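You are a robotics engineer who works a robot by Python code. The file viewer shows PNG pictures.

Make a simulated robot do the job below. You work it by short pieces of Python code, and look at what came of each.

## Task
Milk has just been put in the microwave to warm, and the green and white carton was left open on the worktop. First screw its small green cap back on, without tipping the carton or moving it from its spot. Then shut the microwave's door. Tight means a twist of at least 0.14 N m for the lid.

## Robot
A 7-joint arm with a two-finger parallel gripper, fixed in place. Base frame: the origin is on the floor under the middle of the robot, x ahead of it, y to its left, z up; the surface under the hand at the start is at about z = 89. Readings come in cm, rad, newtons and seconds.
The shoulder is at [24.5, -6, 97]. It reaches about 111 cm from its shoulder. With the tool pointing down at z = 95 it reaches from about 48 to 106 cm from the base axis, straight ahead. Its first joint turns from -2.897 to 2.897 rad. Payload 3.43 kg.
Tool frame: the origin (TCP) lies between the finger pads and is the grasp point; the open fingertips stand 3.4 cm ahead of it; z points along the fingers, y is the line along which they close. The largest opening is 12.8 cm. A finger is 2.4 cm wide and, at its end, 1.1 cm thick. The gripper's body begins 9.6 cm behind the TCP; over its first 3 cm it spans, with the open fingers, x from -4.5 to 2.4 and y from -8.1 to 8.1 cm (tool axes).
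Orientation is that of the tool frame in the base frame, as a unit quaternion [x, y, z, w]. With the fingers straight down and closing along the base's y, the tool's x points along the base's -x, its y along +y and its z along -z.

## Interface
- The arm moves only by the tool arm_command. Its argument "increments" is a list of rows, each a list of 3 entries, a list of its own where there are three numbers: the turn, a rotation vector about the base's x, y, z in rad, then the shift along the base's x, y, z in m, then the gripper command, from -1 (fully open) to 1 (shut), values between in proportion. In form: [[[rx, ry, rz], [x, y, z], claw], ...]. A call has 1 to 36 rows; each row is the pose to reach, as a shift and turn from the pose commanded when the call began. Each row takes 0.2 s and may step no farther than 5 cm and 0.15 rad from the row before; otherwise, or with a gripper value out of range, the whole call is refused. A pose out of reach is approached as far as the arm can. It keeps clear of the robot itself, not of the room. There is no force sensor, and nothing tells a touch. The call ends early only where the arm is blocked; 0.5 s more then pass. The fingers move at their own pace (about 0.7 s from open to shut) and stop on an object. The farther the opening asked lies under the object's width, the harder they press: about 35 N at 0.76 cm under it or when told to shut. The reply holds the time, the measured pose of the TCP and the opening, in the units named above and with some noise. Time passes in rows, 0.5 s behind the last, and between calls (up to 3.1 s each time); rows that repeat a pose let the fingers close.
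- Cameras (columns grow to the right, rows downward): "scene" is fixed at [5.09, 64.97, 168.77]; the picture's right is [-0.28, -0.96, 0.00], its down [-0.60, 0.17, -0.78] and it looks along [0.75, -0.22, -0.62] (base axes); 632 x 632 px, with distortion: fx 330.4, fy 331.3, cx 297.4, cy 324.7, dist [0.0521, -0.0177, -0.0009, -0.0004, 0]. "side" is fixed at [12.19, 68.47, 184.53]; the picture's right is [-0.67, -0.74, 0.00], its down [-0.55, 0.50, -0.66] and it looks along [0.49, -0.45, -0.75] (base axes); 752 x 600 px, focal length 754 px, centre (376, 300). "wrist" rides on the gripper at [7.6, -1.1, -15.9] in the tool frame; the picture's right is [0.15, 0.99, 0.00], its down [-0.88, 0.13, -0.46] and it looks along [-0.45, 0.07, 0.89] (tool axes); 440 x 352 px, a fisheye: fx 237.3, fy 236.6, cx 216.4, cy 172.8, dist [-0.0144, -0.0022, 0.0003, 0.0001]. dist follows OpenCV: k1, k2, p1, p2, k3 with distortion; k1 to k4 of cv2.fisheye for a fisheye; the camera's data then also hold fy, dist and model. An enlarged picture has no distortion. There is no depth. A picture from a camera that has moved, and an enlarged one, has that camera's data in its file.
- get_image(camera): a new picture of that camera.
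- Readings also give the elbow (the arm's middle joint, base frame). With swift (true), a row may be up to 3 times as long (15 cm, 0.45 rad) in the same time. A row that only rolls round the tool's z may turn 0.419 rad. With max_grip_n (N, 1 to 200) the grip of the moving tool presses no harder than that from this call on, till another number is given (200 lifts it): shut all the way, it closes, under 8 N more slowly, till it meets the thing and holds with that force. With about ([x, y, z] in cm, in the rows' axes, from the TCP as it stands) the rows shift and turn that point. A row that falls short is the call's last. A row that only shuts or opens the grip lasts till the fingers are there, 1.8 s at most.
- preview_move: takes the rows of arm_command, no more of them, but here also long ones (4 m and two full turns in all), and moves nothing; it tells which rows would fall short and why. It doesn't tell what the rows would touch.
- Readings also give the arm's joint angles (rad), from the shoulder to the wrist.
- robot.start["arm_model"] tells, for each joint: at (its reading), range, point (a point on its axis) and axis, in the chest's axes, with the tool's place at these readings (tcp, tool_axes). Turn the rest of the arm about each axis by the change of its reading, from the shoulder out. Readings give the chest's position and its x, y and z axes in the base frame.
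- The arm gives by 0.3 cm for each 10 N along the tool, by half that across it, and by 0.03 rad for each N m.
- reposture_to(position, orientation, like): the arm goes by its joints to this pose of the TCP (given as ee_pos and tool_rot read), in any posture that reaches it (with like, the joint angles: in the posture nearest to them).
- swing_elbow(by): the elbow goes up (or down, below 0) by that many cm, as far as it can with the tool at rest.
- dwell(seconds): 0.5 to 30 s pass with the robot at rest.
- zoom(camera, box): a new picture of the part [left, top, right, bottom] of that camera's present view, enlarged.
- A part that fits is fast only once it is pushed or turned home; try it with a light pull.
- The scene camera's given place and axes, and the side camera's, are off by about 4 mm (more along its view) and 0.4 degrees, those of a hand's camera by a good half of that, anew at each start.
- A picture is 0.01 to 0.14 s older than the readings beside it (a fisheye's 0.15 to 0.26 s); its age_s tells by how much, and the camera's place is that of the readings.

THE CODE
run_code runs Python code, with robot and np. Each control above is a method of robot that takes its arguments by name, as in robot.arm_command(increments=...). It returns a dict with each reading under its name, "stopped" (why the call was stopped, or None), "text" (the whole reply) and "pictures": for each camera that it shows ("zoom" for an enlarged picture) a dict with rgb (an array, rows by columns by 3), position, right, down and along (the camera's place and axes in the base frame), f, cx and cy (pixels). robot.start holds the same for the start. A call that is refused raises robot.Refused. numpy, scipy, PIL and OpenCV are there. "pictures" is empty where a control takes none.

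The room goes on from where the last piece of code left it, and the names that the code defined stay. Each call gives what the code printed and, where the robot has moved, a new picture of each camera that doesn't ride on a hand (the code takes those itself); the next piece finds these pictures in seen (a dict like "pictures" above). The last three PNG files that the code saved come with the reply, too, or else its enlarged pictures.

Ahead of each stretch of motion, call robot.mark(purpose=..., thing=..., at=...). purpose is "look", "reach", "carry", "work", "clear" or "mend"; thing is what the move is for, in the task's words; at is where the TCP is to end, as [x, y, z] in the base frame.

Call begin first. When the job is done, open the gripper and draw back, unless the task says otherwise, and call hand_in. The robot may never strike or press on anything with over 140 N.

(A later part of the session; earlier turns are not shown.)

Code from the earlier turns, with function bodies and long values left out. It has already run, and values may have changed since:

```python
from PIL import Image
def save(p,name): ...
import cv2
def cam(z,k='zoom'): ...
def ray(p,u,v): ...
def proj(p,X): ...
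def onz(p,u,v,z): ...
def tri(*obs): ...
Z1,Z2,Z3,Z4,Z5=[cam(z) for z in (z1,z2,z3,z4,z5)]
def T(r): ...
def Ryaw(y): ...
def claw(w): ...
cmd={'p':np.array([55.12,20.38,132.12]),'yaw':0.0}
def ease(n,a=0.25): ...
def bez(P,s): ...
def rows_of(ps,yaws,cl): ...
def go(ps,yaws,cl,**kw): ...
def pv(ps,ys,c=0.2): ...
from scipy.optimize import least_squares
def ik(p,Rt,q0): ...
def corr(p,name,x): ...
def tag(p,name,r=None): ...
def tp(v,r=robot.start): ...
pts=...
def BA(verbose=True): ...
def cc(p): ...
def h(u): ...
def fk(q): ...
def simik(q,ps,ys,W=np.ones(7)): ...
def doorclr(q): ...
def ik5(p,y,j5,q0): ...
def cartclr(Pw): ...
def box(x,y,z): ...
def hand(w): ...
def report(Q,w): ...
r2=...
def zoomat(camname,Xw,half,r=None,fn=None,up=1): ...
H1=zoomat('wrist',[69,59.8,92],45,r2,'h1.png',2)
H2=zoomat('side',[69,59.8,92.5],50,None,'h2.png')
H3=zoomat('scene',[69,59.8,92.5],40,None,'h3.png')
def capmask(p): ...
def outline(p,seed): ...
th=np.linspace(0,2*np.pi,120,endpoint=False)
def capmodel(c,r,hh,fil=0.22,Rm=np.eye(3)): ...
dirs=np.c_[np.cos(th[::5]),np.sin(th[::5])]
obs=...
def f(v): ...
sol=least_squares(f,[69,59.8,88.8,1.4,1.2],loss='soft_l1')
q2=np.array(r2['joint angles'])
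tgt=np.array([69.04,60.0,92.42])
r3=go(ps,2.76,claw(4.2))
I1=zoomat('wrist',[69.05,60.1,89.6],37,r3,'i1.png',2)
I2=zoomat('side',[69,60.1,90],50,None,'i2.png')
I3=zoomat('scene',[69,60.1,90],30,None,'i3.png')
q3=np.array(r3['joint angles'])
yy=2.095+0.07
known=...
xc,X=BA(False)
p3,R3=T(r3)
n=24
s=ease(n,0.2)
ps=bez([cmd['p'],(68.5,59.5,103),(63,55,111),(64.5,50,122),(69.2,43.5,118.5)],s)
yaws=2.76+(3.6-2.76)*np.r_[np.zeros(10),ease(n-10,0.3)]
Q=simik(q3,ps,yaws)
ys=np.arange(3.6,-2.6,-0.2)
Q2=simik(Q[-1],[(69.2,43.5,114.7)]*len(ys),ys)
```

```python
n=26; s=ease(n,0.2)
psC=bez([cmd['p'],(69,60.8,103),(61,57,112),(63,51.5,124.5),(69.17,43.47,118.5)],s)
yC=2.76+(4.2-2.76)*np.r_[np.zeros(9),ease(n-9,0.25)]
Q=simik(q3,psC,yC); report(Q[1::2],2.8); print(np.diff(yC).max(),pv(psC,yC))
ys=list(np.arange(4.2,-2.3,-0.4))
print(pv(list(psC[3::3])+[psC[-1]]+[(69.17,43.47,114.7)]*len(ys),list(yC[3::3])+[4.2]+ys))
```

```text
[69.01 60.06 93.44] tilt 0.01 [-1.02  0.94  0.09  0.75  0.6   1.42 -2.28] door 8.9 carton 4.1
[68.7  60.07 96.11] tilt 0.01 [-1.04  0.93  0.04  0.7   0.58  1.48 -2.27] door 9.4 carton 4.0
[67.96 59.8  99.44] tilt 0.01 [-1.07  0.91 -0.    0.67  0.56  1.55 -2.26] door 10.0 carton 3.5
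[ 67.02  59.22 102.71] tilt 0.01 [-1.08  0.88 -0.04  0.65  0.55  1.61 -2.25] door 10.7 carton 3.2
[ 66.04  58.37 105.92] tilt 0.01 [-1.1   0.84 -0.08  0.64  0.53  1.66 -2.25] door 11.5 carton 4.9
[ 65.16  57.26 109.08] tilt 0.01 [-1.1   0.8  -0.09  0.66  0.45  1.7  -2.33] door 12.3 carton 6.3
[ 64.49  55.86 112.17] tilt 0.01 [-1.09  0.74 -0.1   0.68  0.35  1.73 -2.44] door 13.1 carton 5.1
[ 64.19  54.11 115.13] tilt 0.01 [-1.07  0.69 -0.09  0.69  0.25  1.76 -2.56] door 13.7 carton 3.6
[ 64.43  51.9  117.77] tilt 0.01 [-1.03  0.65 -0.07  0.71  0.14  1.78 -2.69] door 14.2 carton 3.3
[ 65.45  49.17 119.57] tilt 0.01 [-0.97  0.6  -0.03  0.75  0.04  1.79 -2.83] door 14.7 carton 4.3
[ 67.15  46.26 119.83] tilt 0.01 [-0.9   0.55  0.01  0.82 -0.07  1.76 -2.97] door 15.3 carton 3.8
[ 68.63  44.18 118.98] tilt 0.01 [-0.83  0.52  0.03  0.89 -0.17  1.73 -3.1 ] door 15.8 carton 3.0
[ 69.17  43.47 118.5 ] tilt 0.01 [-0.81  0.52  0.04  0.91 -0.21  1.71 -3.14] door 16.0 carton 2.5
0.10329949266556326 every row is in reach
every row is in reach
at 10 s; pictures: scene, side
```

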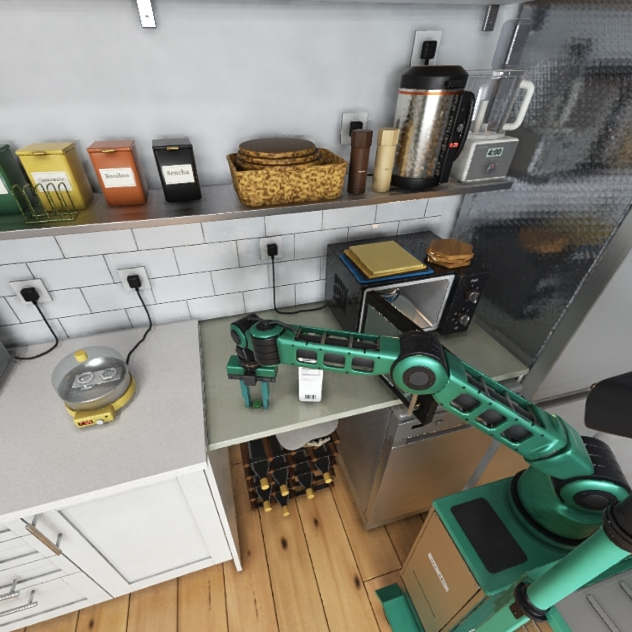

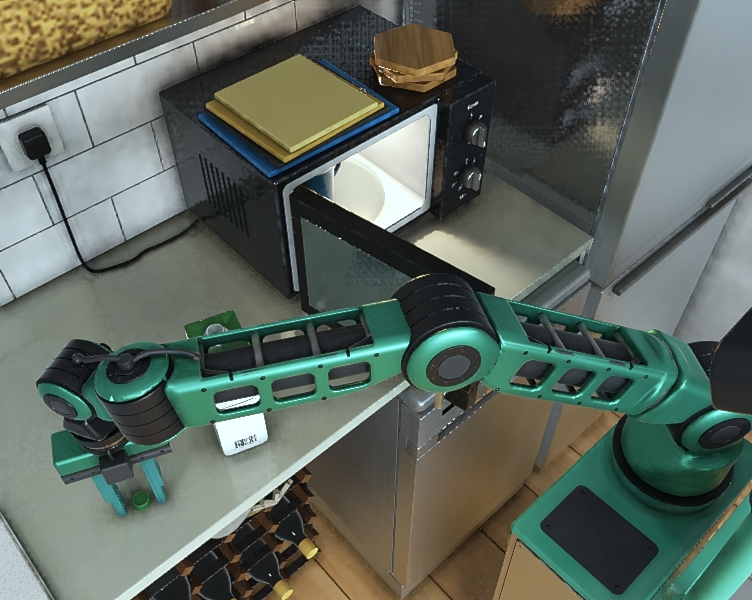

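```python
r4=go([cmd['p']],2.76,1.0)
if 2.2<r4['opening']<3.1:
    robot.mark(purpose='carry',thing='green cap',at=[69.17,43.47,115.2])
    psC=bez([cmd['p'],(69,60.8,103),(61,57,112),(63,51.5,124.5),(69.17,43.47,118.7)],s)
    yC=2.76+(4.1-2.76)*np.r_[np.zeros(9),ease(n-9,0.25)]
    r5=go(psC,yC,1.0)
    J1=zoomat('wrist',[69.17,43.47,113.3],45,r5,'j1.png',2)
    J2=zoomat('side',[69.17,43.47,113.3],50,None,'j2.png')
    J3=zoomat('scene',[69.17,43.47,113.3],30,None,'j3.png')
```

```text
t: 11.5
ee_pos: [69.06, 59.99, 92.37]
tool_rot: [0.982, -0.191, -0.001, 0.002]
opening: 2.61
joint angles: [-1.019, 0.949, 0.105, 0.763, 0.6, 1.4, -2.274]
elbow: [44.68, 27.88, 120.05]
joints allow a turn about the tool's z of: [2.443, -2.269]
chest position: [25.82, 0.09, 96.64]
chest axes: [[0.9999, -0.0001, -0.0137], [0.0001, 1.0, -0.0001], [0.0137, 0.0001, 0.9999]]
t: 17.2
ee_pos: [69.16, 43.49, 118.86]
tool_rot: [0.888, 0.459, 0.0, 0.0]
opening: 2.61
joint angles: [-0.719, 0.559, 0.161, 0.841, -0.517, 1.763, -2.733]
elbow: [44.75, 12.81, 133.32]
joints allow a turn about the tool's z of: [3.491, -0.698]
chest position: [25.83, 0.09, 96.64]
chest axes: [[0.9999, -0.0001, -0.0138], [0.0001, 1.0, -0.0001], [0.0138, 0.0001, 0.9999]]
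at 17 s; pictures: scene, side, j1.png, j2.png, j3.png
```

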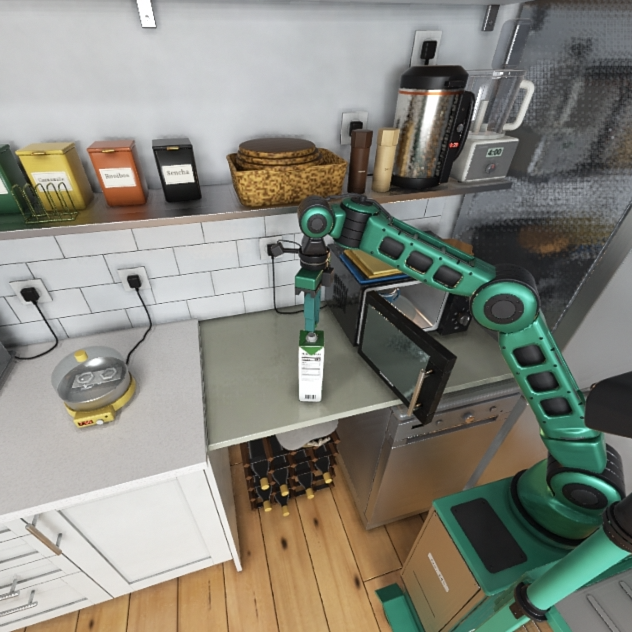

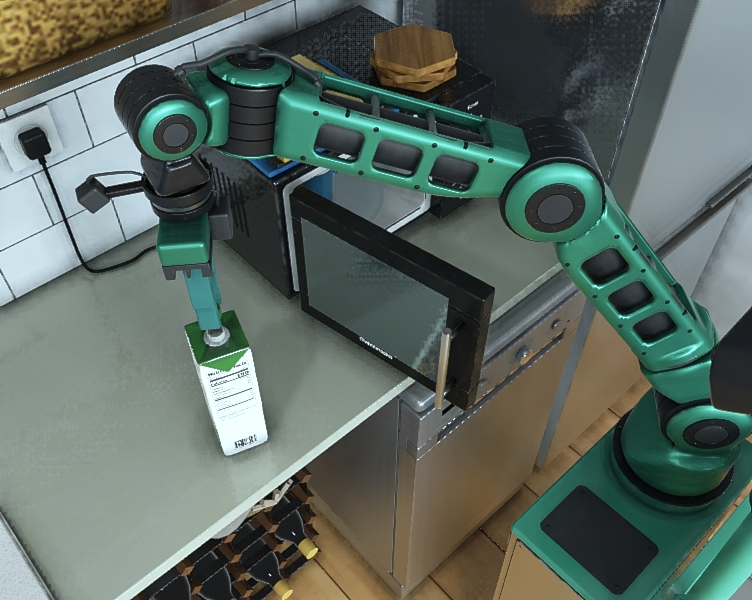

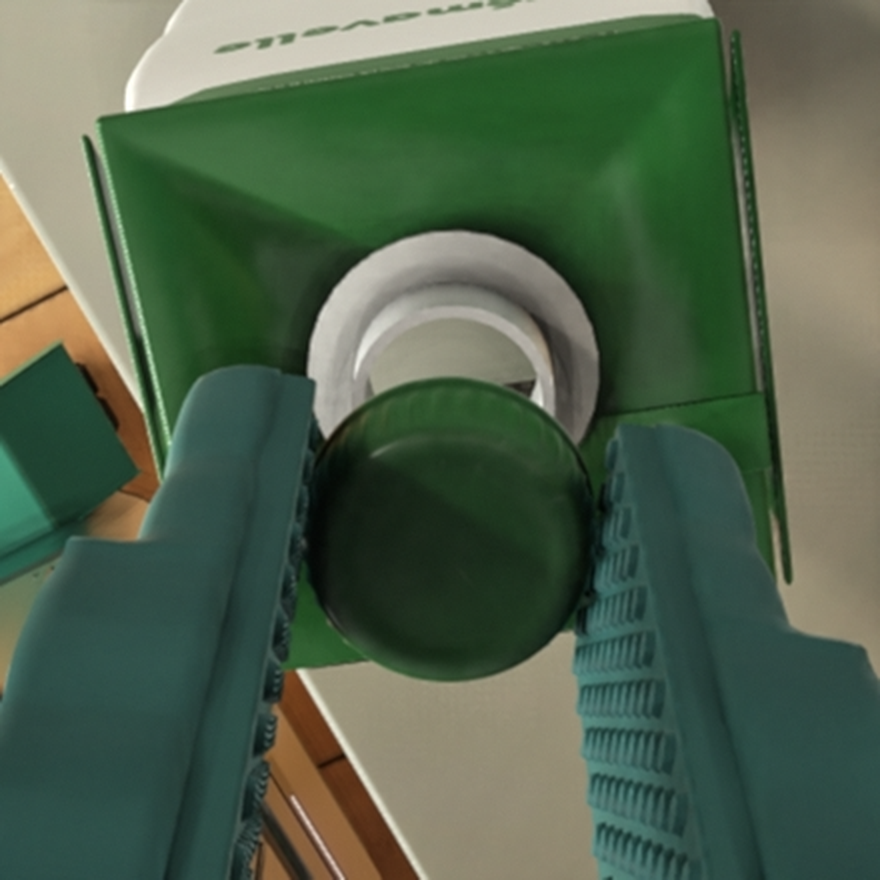

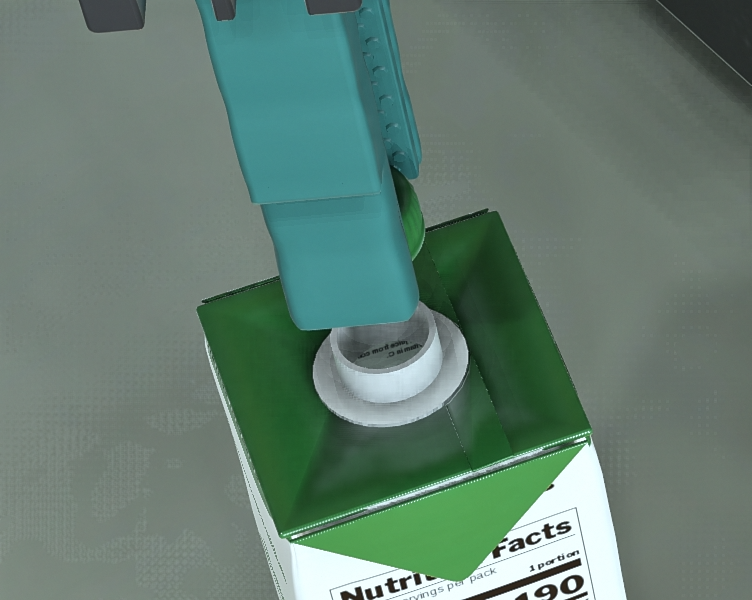

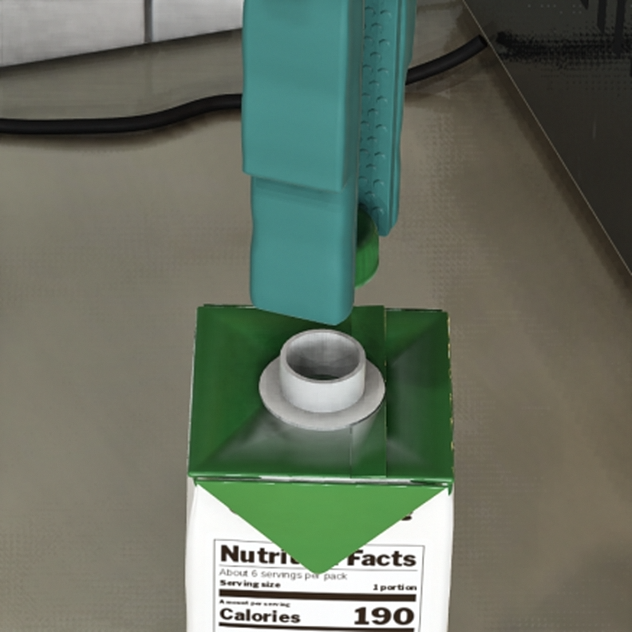

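```python
pts['FL'].append((J1,h(98),h(119),1.5)); pts['BL'].append((J1,h(718),h(19),1.5))
pts['spout'].append((J3,322,356,1.5))
yy=1.305+0.1
known+=[(J1,h(314),h(380),tp([1.2,-yy,3.4],r5),2),(J1,h(619),h(426),tp([1.2,yy,3.4],r5),2),(J2,418,178,tp([-1.2,yy,3.4],r5),3),(J3,388,236,tp([-1.2,yy,3.4],r5),3)]
xc,X=BA(False); print({k:v for k,v in X.items()})
def circ(c,r,Rm=np.eye(3)): return np.c_[r*np.cos(th),r*np.sin(th),np.zeros(120)]@Rm.T+c
def overlay(p,curves,fn,up=2,crop=None):
    im=cv2.resize(p['rgb'],None,fx=up,fy=up,interpolation=cv2.INTER_CUBIC).copy()
    for cv_,col in curves:
        for u,v in proj(cc(p),cv_): cv2.circle(im,(int(round((u+.5)*up-.5)),int(round((v+.5)*up-.5))),1,col,-1)
    if crop: im=im[crop[1]*up:crop[3]*up,crop[0]*up:crop[2]*up]
    if fn: Image.fromarray(im).save(fn)
    return im
p5,R5=T(r5)
sp=X['spout']
cur=[(circ(sp,1.12),(255,0,0)),(circ(sp-[0,0,0.95],1.68),(0,0,255)),(circ(tp([0.04,0,3.56],r5),1.35),(255,255,0)),(circ(tp([0.04,0,2.6],r5),1.33),(255,0,255))]
overlay(J1,cur,'o1.png',3,(110,90,340,360)); overlay(J2,cur,'o2.png',3,(260,130,520,450)); overlay(J3,cur,'o3.png',3,(210,180,440,450))
```

```text
{'cap': array([69.07, 60.07, 89.97]), 'spout': array([ 69.24,  43.5 , 112.21]), 'FL': array([ 67.12,  47.67, 110.91]), 'FR': array([ 65.05,  41.4 , 111.06]), 'BL': array([ 73.38,  45.68, 111.05]), 'BR': array([ 71.24,  39.42, 111.18]), 'tip': array([ 65.89,  44.6 , 107.91]), 'd_in': array([ 49.3 ,  14.63, 114.93]), 'd_out': array([ 48.71,  17.17, 114.92]), 'h_top': array([ 50.66,  21.57, 111.11]), 'wt_corner': array([ 59.83, -28.3 ,  88.72]), 'scratch': array([68.85, 59.99, 89.93])}
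at 17 s; pictures: o1.png, o2.png, o3.png
```

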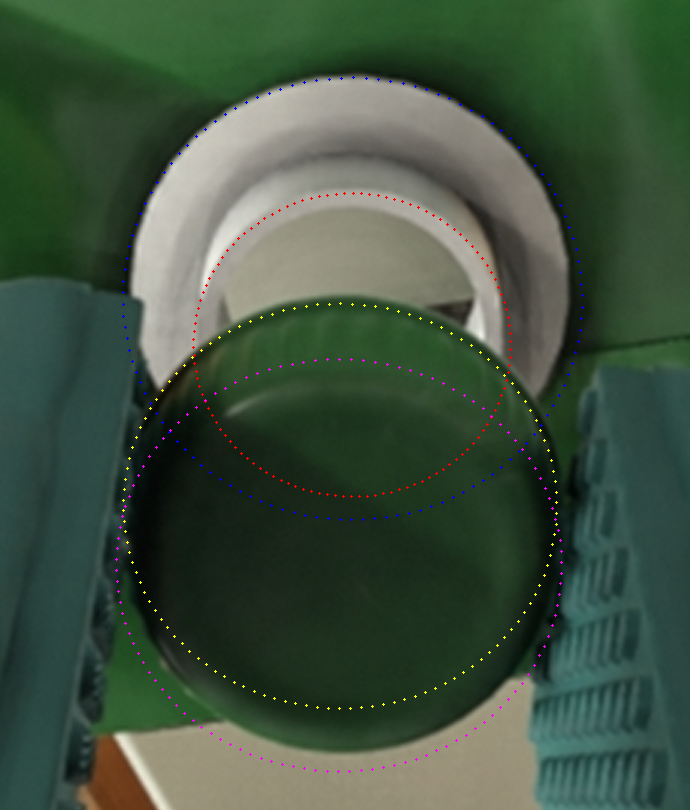

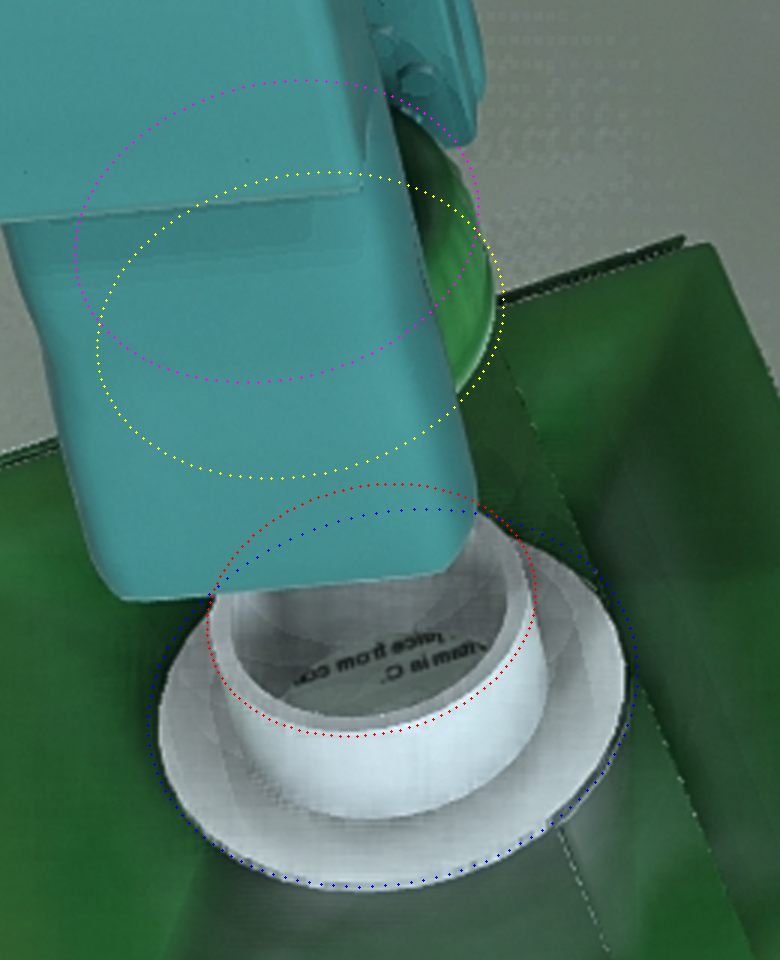

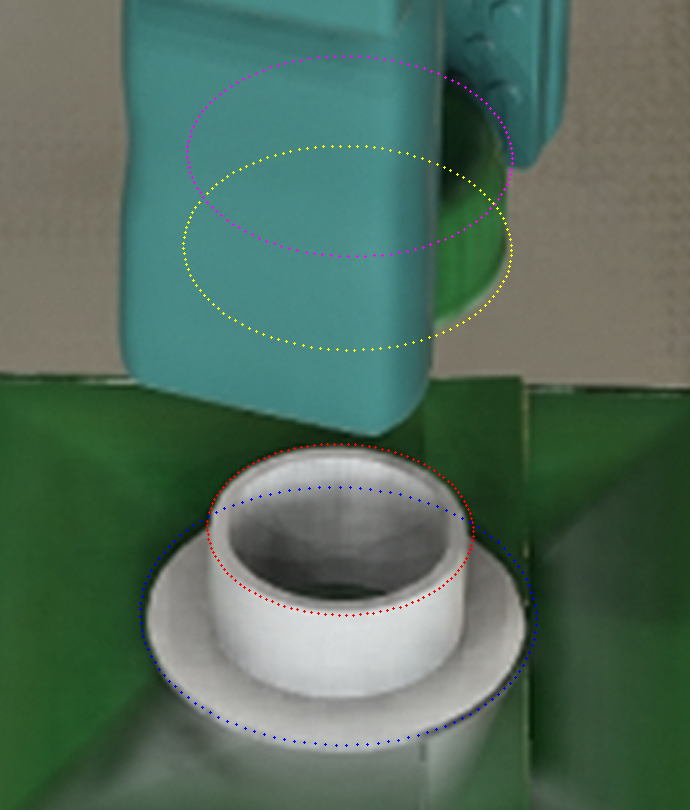

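```python
SP=np.array([69.225,43.52]); OFF=np.array([0.08,0,0])
def over(yaw,z): return np.r_[SP-Ryaw(yaw).apply(OFF)[:2],z]
s=ease(9,0.45)
ps=bez([cmd['p'],over(4.1,117),over(4.1,115.1)],s)
r6=go(ps,4.1,1.0)
def look(r,tagn,hw=45):
    a=zoomat('wrist',[69.22,43.5,111.5],hw,r,tagn+'1.png',2)
    b=zoomat('side',[69.22,43.5,110.5],50,None,tagn+'2.png')
    c=zoomat('scene',[69.22,43.5,110.5],30,None,tagn+'3.png'); return a,b,c
K1,K2,K3=look(r6,'k',55)
```

```text
t: 19.1
ee_pos: [69.06, 43.49, 115.25]
tool_rot: [0.888, 0.459, 0.001, 0.001]
opening: 2.61
joint angles: [-0.735, 0.545, 0.084, 0.948, -0.661, 1.66, -2.63]
elbow: [44.41, 12.31, 133.83]
joints allow a turn about the tool's z of: [3.665, -0.873]
chest position: [25.83, 0.09, 96.64]
chest axes: [[0.9999, -0.0001, -0.0139], [0.0001, 1.0, 0.0], [0.0139, 0.0, 0.9999]]
at 19 s; pictures: scene, side, k1.png, k2.png, k3.png
```

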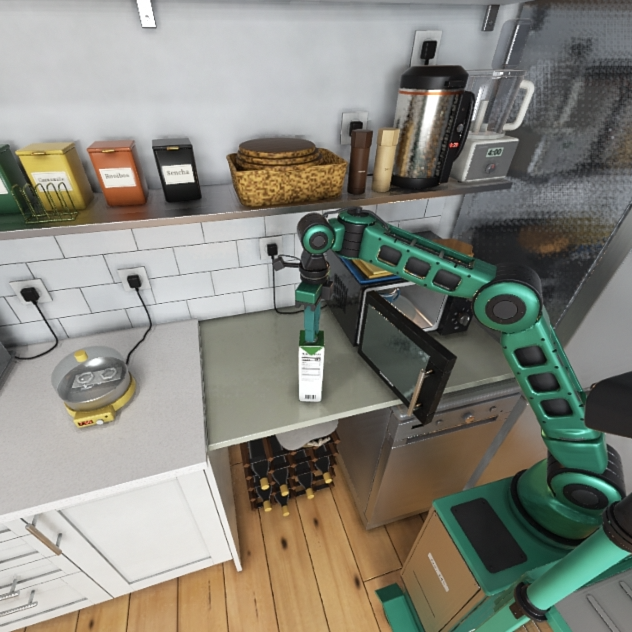

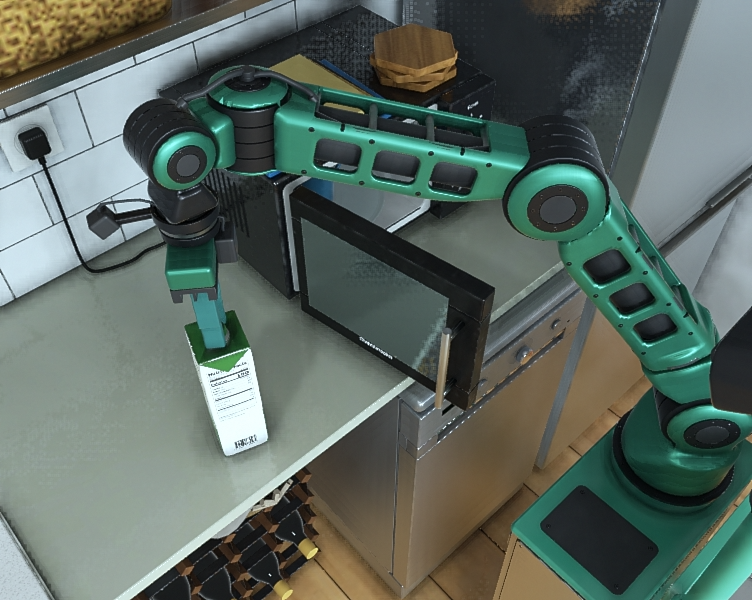

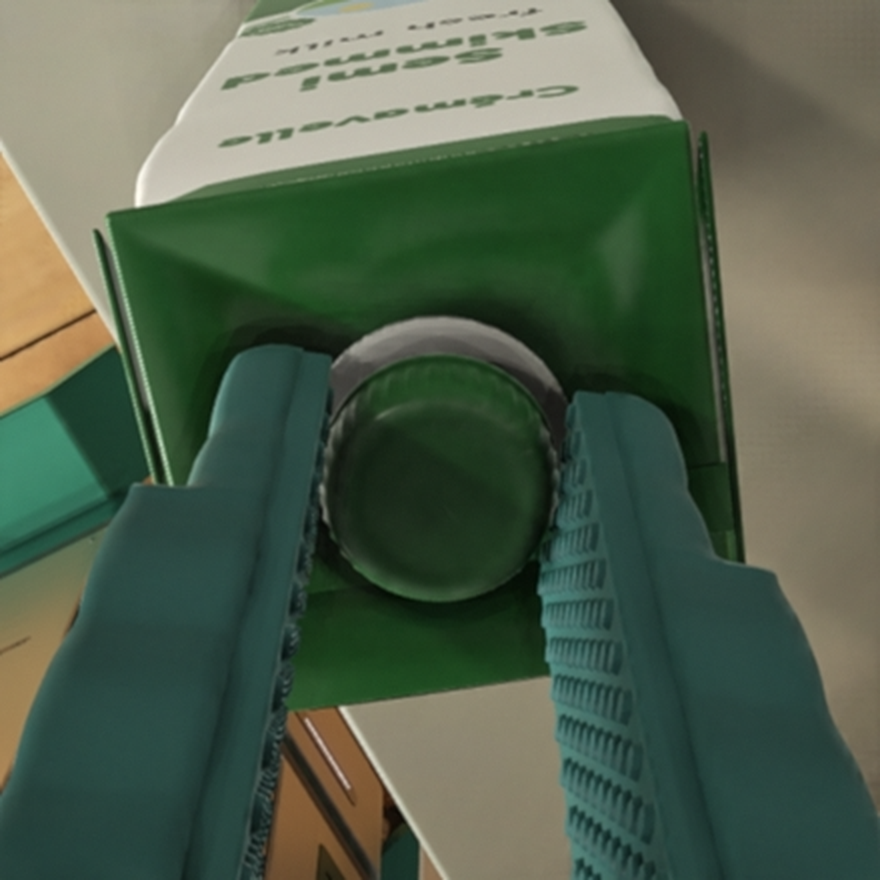

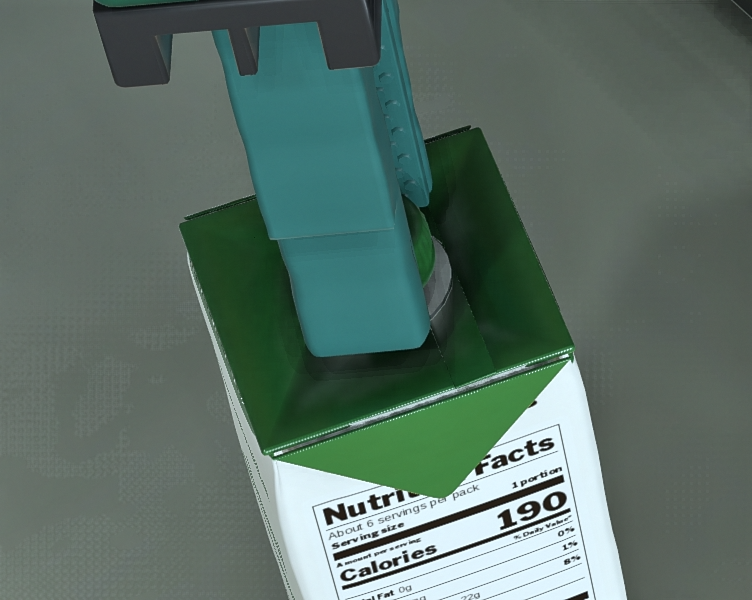

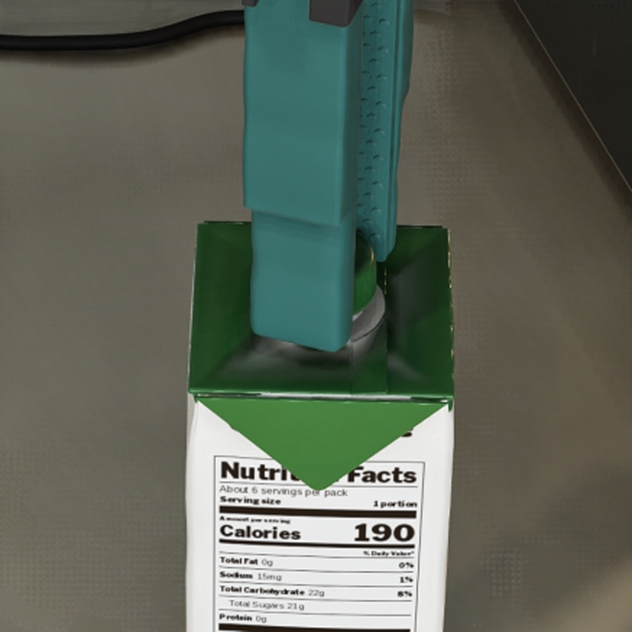

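```python
def yawof(r):
    m=T(r)[1].as_matrix(); y=np.arctan2(-m[0,1],m[1,1]); return cmd['yaw']+((y-cmd['yaw']+np.pi)%(2*np.pi)-np.pi)
REF=zoomat('scene',[67,44.3,100],45,None,None)
def labelshift(fn=None):
    P=zoomat('scene',[67,44.3,100],45,None,fn)
    g0=cv2.cvtColor(REF['rgb'],cv2.COLOR_RGB2GRAY);g=cv2.cvtColor(P['rgb'],cv2.COLOR_RGB2GRAY); out=[]
    for Xw in ([65.9,44.5,105.5],[65.9,44.5,91.2]):
        u,v=proj(cc(REF),Xw)[0].astype(int); t=g0[v-22:v+22,u-45:u+45]; w=g[v-45:v+45,u-110:u+110]
        m=cv2.matchTemplate(w,t,cv2.TM_CCOEFF_NORMED); j,i=np.unravel_index(m.argmax(),m.shape)
        dx=(m[j,i-1]-m[j,i+1])/(2*(m[j,i-1]-2*m[j,i]+m[j,i+1])) if 0<i<m.shape[1]-1 else 0
        sc=REF['f']/((np.array(Xw)-REF['position'])@REF['along'])
        out.append((round(float((i+dx-65)/sc),3),round(float((j-23)/sc),2),round(float(m.max()),2)))
    return out,P
robot.mark(purpose='work',thing='green cap',at=[69.2,43.5,114.9])
n=21
ys=np.r_[4.1,4.1,4.1-2.4*ease(n-2,0.14)]
zs=np.r_[114.95,114.8,np.linspace(114.78,114.65,n-2)]
ps=[over(y,z)+[0.04,0,0] for y,z in zip(ys,zs)]
print(np.abs(np.diff(ys)).max())
r7=go(ps,ys,1.0)
print('cmd',cmd,'yaw',yawof(r7),labelshift()[0])
L1,L2,L3=look(r7,'k',55)
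```

```text
0.1401714564529697
t: 23.7
ee_pos: [69.16, 43.6, 115.16]
tool_rot: [0.751, -0.66, -0.002, -0.002]
opening: 2.61
joint angles: [-0.951, 0.518, -0.065, 0.995, 0.476, 1.623, -1.281]
elbow: [39.98, 15.37, 134.82]
joints allow a turn about the tool's z of: [1.396, -3.316]
chest position: [25.79, 0.08, 96.65]
chest axes: [[0.9999, 0.0, -0.0134], [0.0, 1.0, 0.0001], [0.0134, -0.0001, 0.9999]]
cmd {'p': array([ 69.25,  43.6 , 114.65]), 'yaw': 1.6999999999999997} yaw 1.6996034433956102 [(-0.0, 0.0, 0.96), (-0.004, 0.0, 0.99)]
at 24 s; pictures: scene, side, k1.png, k2.png, k3.png
```

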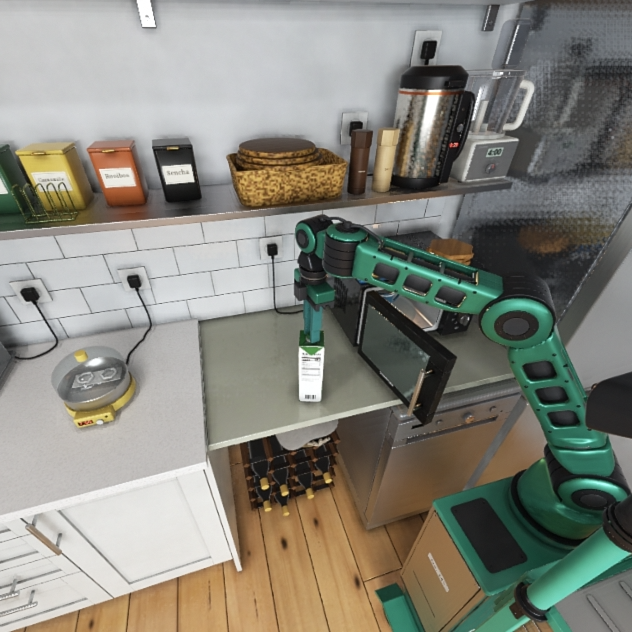

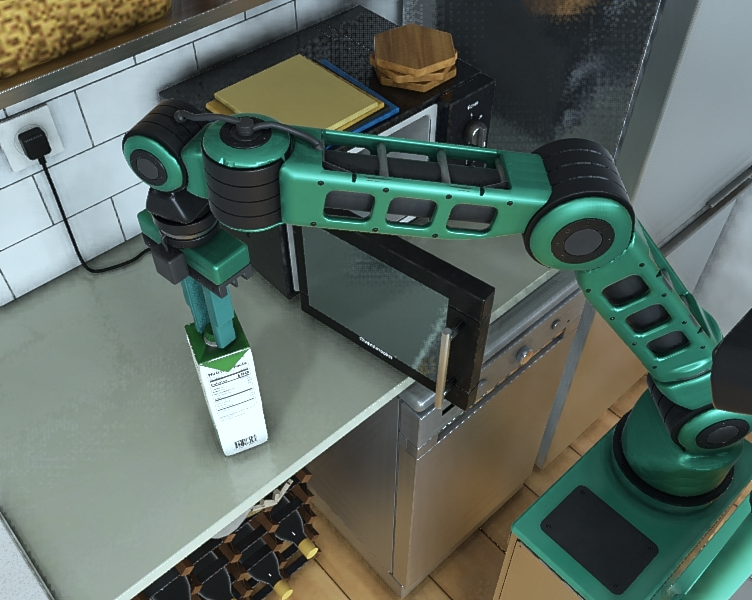

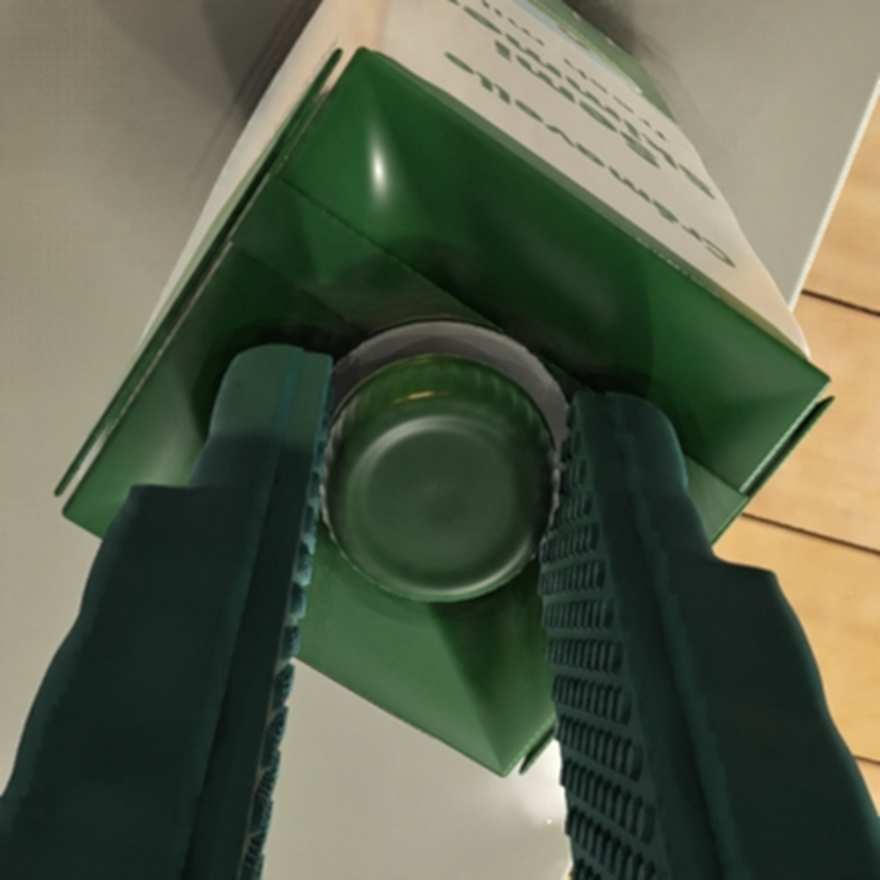

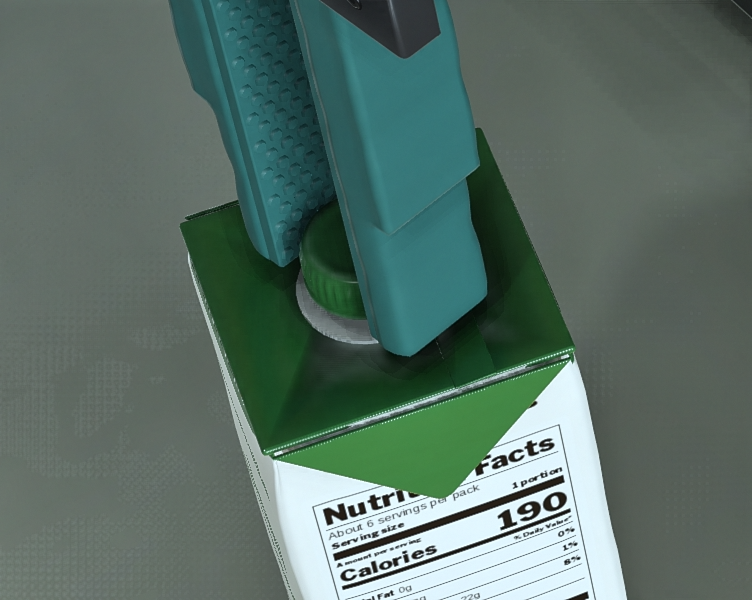

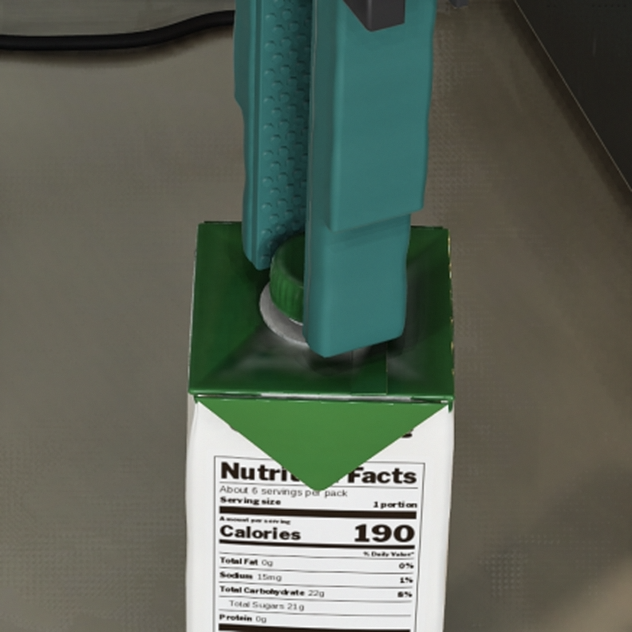

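```python
n=16
ys=1.7-1.9*ease(n,0.17); zs=np.linspace(114.65,114.56,n)
ps=[over(y,z)+[0.03,0,0] for y,z in zip(ys,zs)]
t=pv(ps,ys,1.0); print(np.abs(np.diff(ys)).max(),t)
if t.startswith('every'):
    r8=go(ps,ys,1.0)
    print('cmd',cmd,'yaw',yawof(r8),labelshift()[0])
    L1,L2,L3=look(r8,'k',55)
```

```text
0.13497006571074333 every row is in reach
t: 28.6
ee_pos: [69.37, 43.5, 114.92]
tool_rot: [0.099, 0.995, 0.006, 0.0]
opening: 2.62
joint angles: [-0.963, 0.531, -0.07, 0.977, 0.59, 1.628, 0.513]
elbow: [39.66, 15.84, 134.17]
joints allow a turn about the tool's z of: [3.142, -5.236]
chest position: [25.79, 0.08, 96.65]
chest axes: [[0.9999, 0.0, -0.0133], [0.0, 1.0, 0.0002], [0.0133, -0.0002, 0.9999]]
cmd {'p': array([ 69.33,  43.5 , 114.56]), 'yaw': -0.19999999999999973} yaw -0.19834927625076393 [(-0.03, -0.04, 0.97), (-0.022, 0.0, 0.9)]
at 29 s; pictures: scene, side, k1.png, k2.png, k3.png
```

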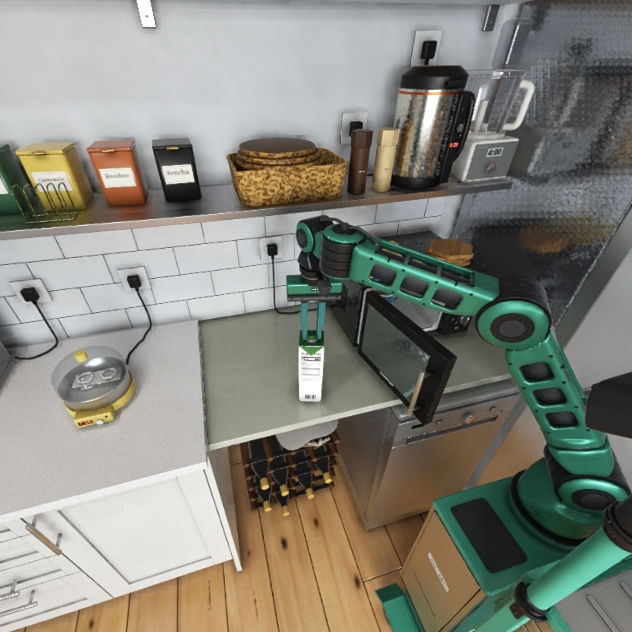

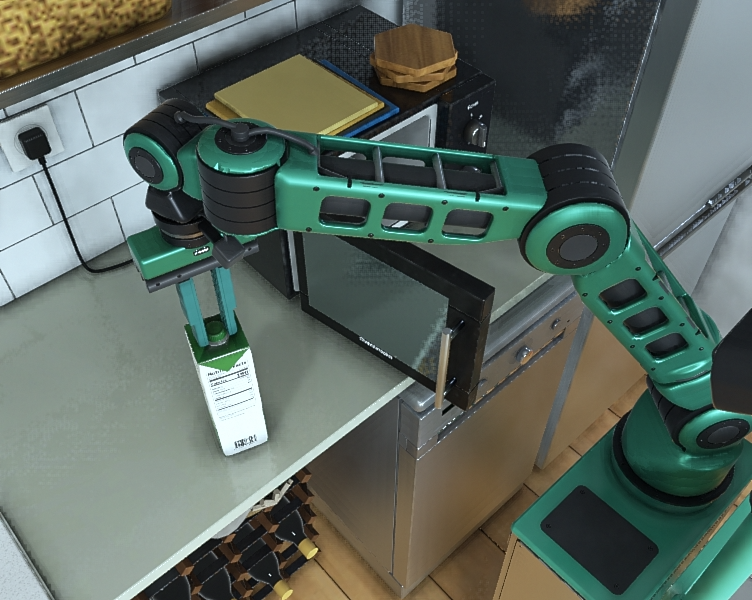

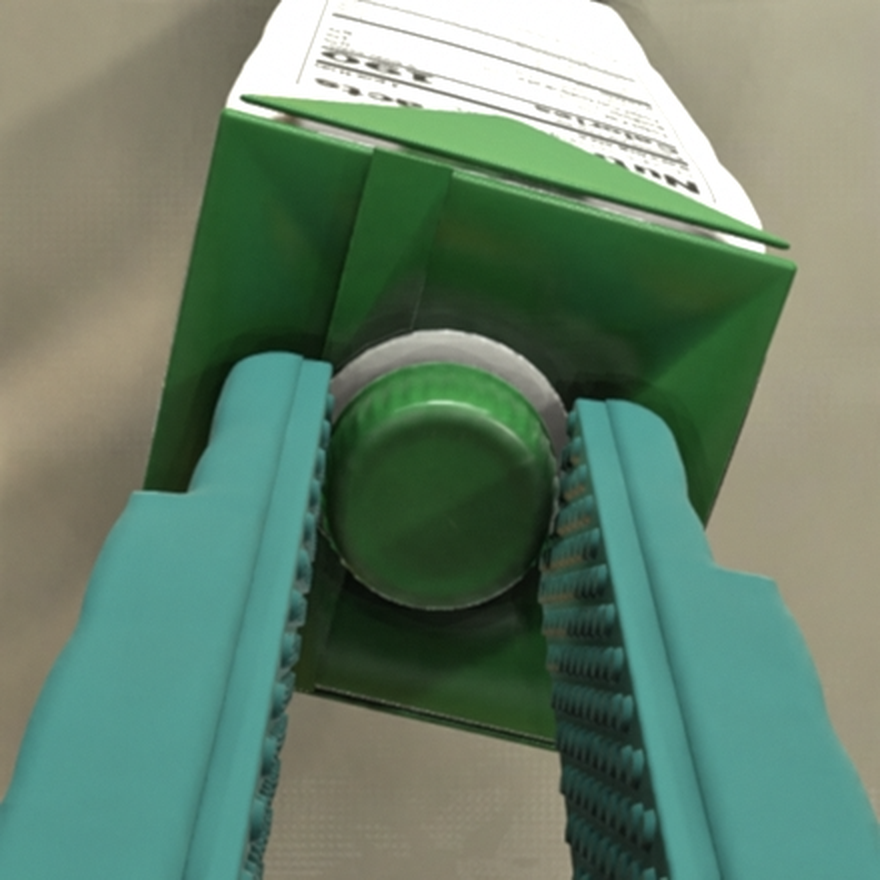

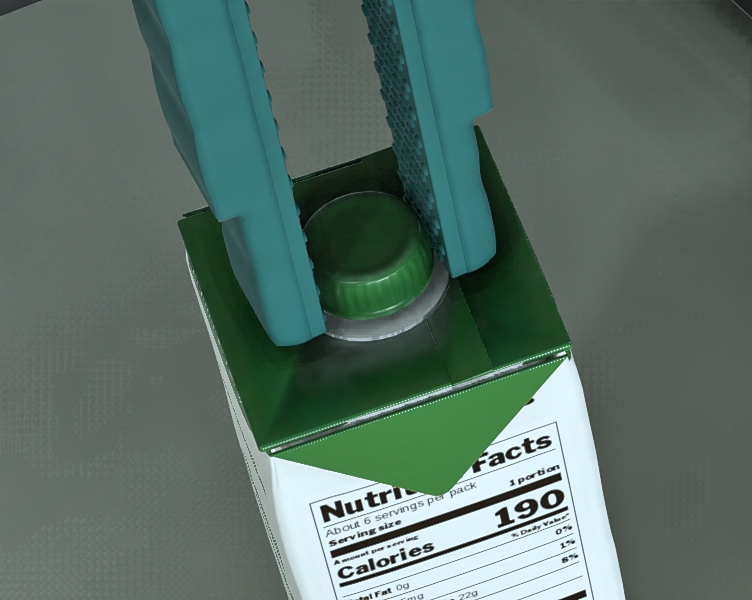

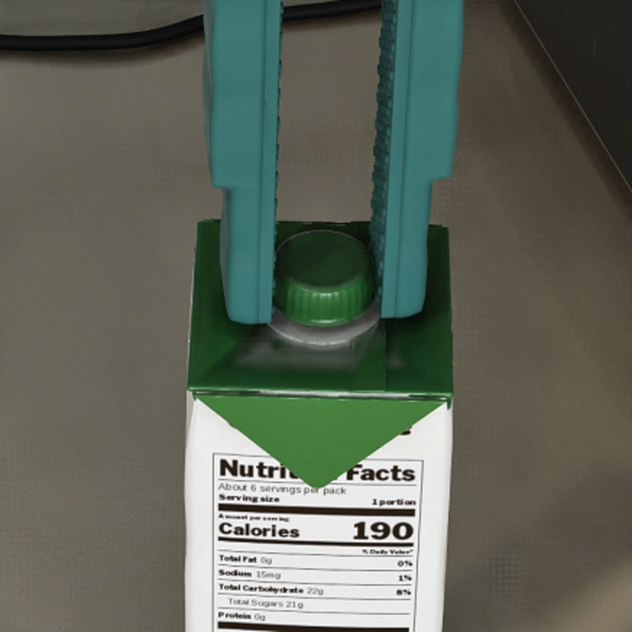

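```python
p8,R8=T(r8); c0=np.array([69.29,43.52,0])
cur=[(circ(c0+[0,0,111.25],1.61),(0,0,255)),(circ(c0+[0,0,111.4],1.35),(255,255,0)),(circ(c0+[0,0,112.56],1.1),(255,0,255))]
overlay(L2,cur,'o2.png',4,(260,170,480,370)); overlay(L3,cur,'o3.png',4,(230,200,420,370))
```

```text
at 29 s; pictures: o2.png, o3.png
```

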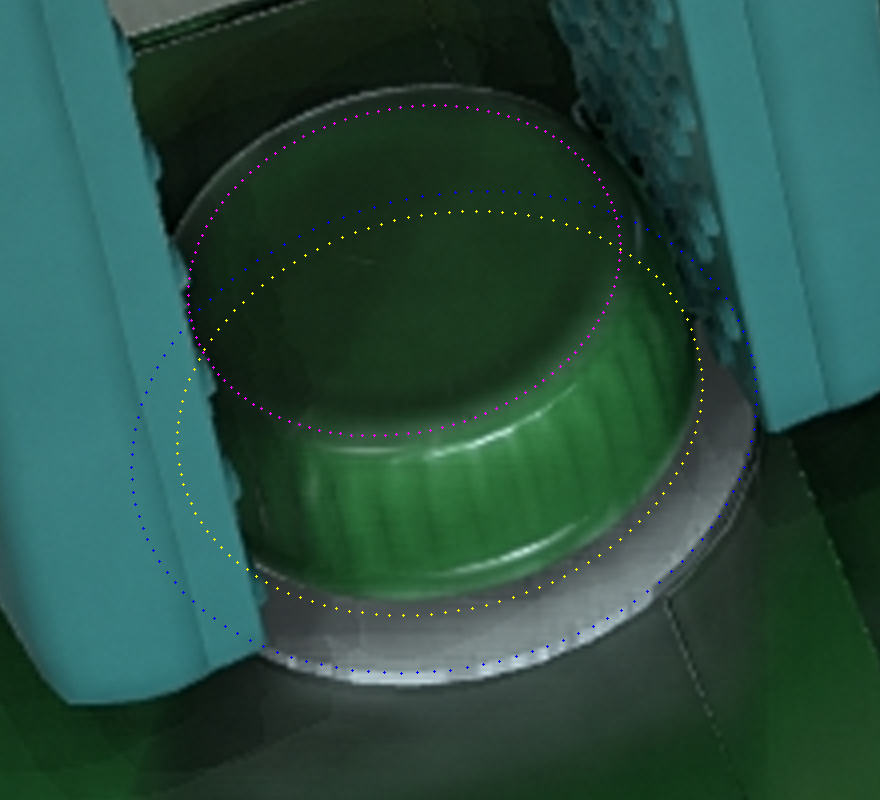

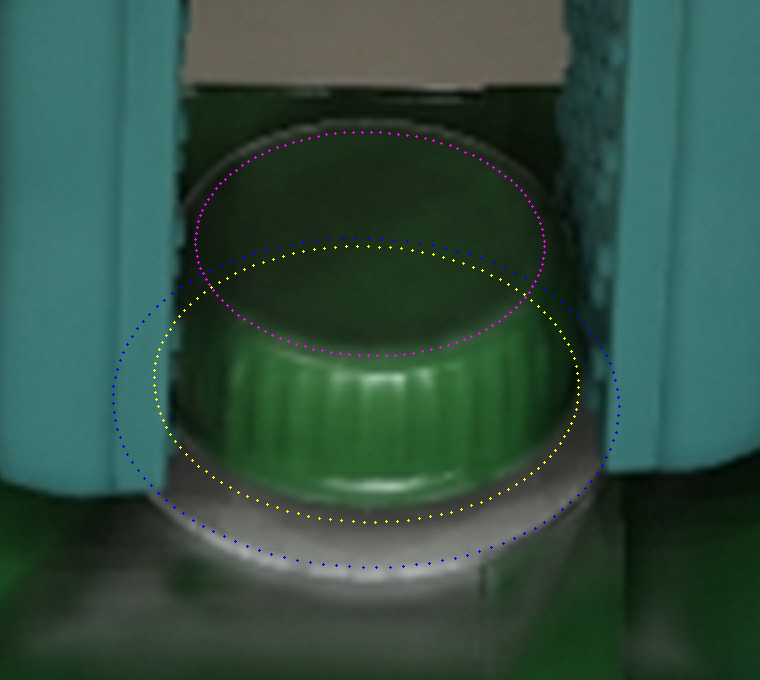

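```python
log=[]
def twist(dy,z,n=3):
    ys=cmd['yaw']-dy*np.arange(1,n+1)/n; zs=np.linspace(cmd['p'][2],z,n+1)[1:]
    ps=[over(y,z_)+[0.01,0,0] for y,z_ in zip(ys,zs)]
    r=robot.arm_command(increments=rows_of(ps,ys,1.0)); cmd['p']=np.array(ps[-1]); cmd['yaw']=float(ys[-1])
    sh=labelshift()[0]
    print('cmd',cmd['p'],round(cmd['yaw'],2),'meas',r['ee_pos'],'lag',round(yawof(r)-cmd['yaw'],4),r['tool_rot'],r['opening'],r['joint angles'],sh,r['stopped'])
    log.append((dict(cmd),r,sh)); return r,sh
for i in range(6):
    r9,sh=twist(0.36,114.42-0.02*i)
    if r9['stopped'] or abs(sh[0][0])>0.13 or abs(sh[1][0])>0.13 or min(sh[0][2],sh[1][2])<0.6: break
print(r9['text'])
L1,L2,L3=look(r9,'k',55)
```

```text
cmd [ 69.3   43.48 114.42] -0.56 meas [69.29, 43.38, 114.96] lag 0.0114 [0.271, 0.963, 0.005, 0.001] 2.62 [-1.0, 0.553, -0.115, 0.944, 0.744, 1.649, 0.712] [(-0.296, -0.19, 0.54), (-0.295, -0.17, 0.89)] None
t: 29.5
ee_pos: [69.29, 43.38, 114.96]
tool_rot: [0.271, 0.963, 0.005, 0.001]
opening: 2.62
joint angles: [-1.0, 0.553, -0.115, 0.944, 0.744, 1.649, 0.712]
elbow: [39.67, 16.62, 133.48]
joints allow a turn about the tool's z of: [2.793, -5.585]
chest position: [25.8, 0.08, 96.65]
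chest axes: [[0.9999, 0.0, -0.0135], [0.0, 1.0, 0.0001], [0.0135, -0.0001, 0.9999]]
at 29 s; pictures: scene, side, k1.png, k2.png, k3.png
```

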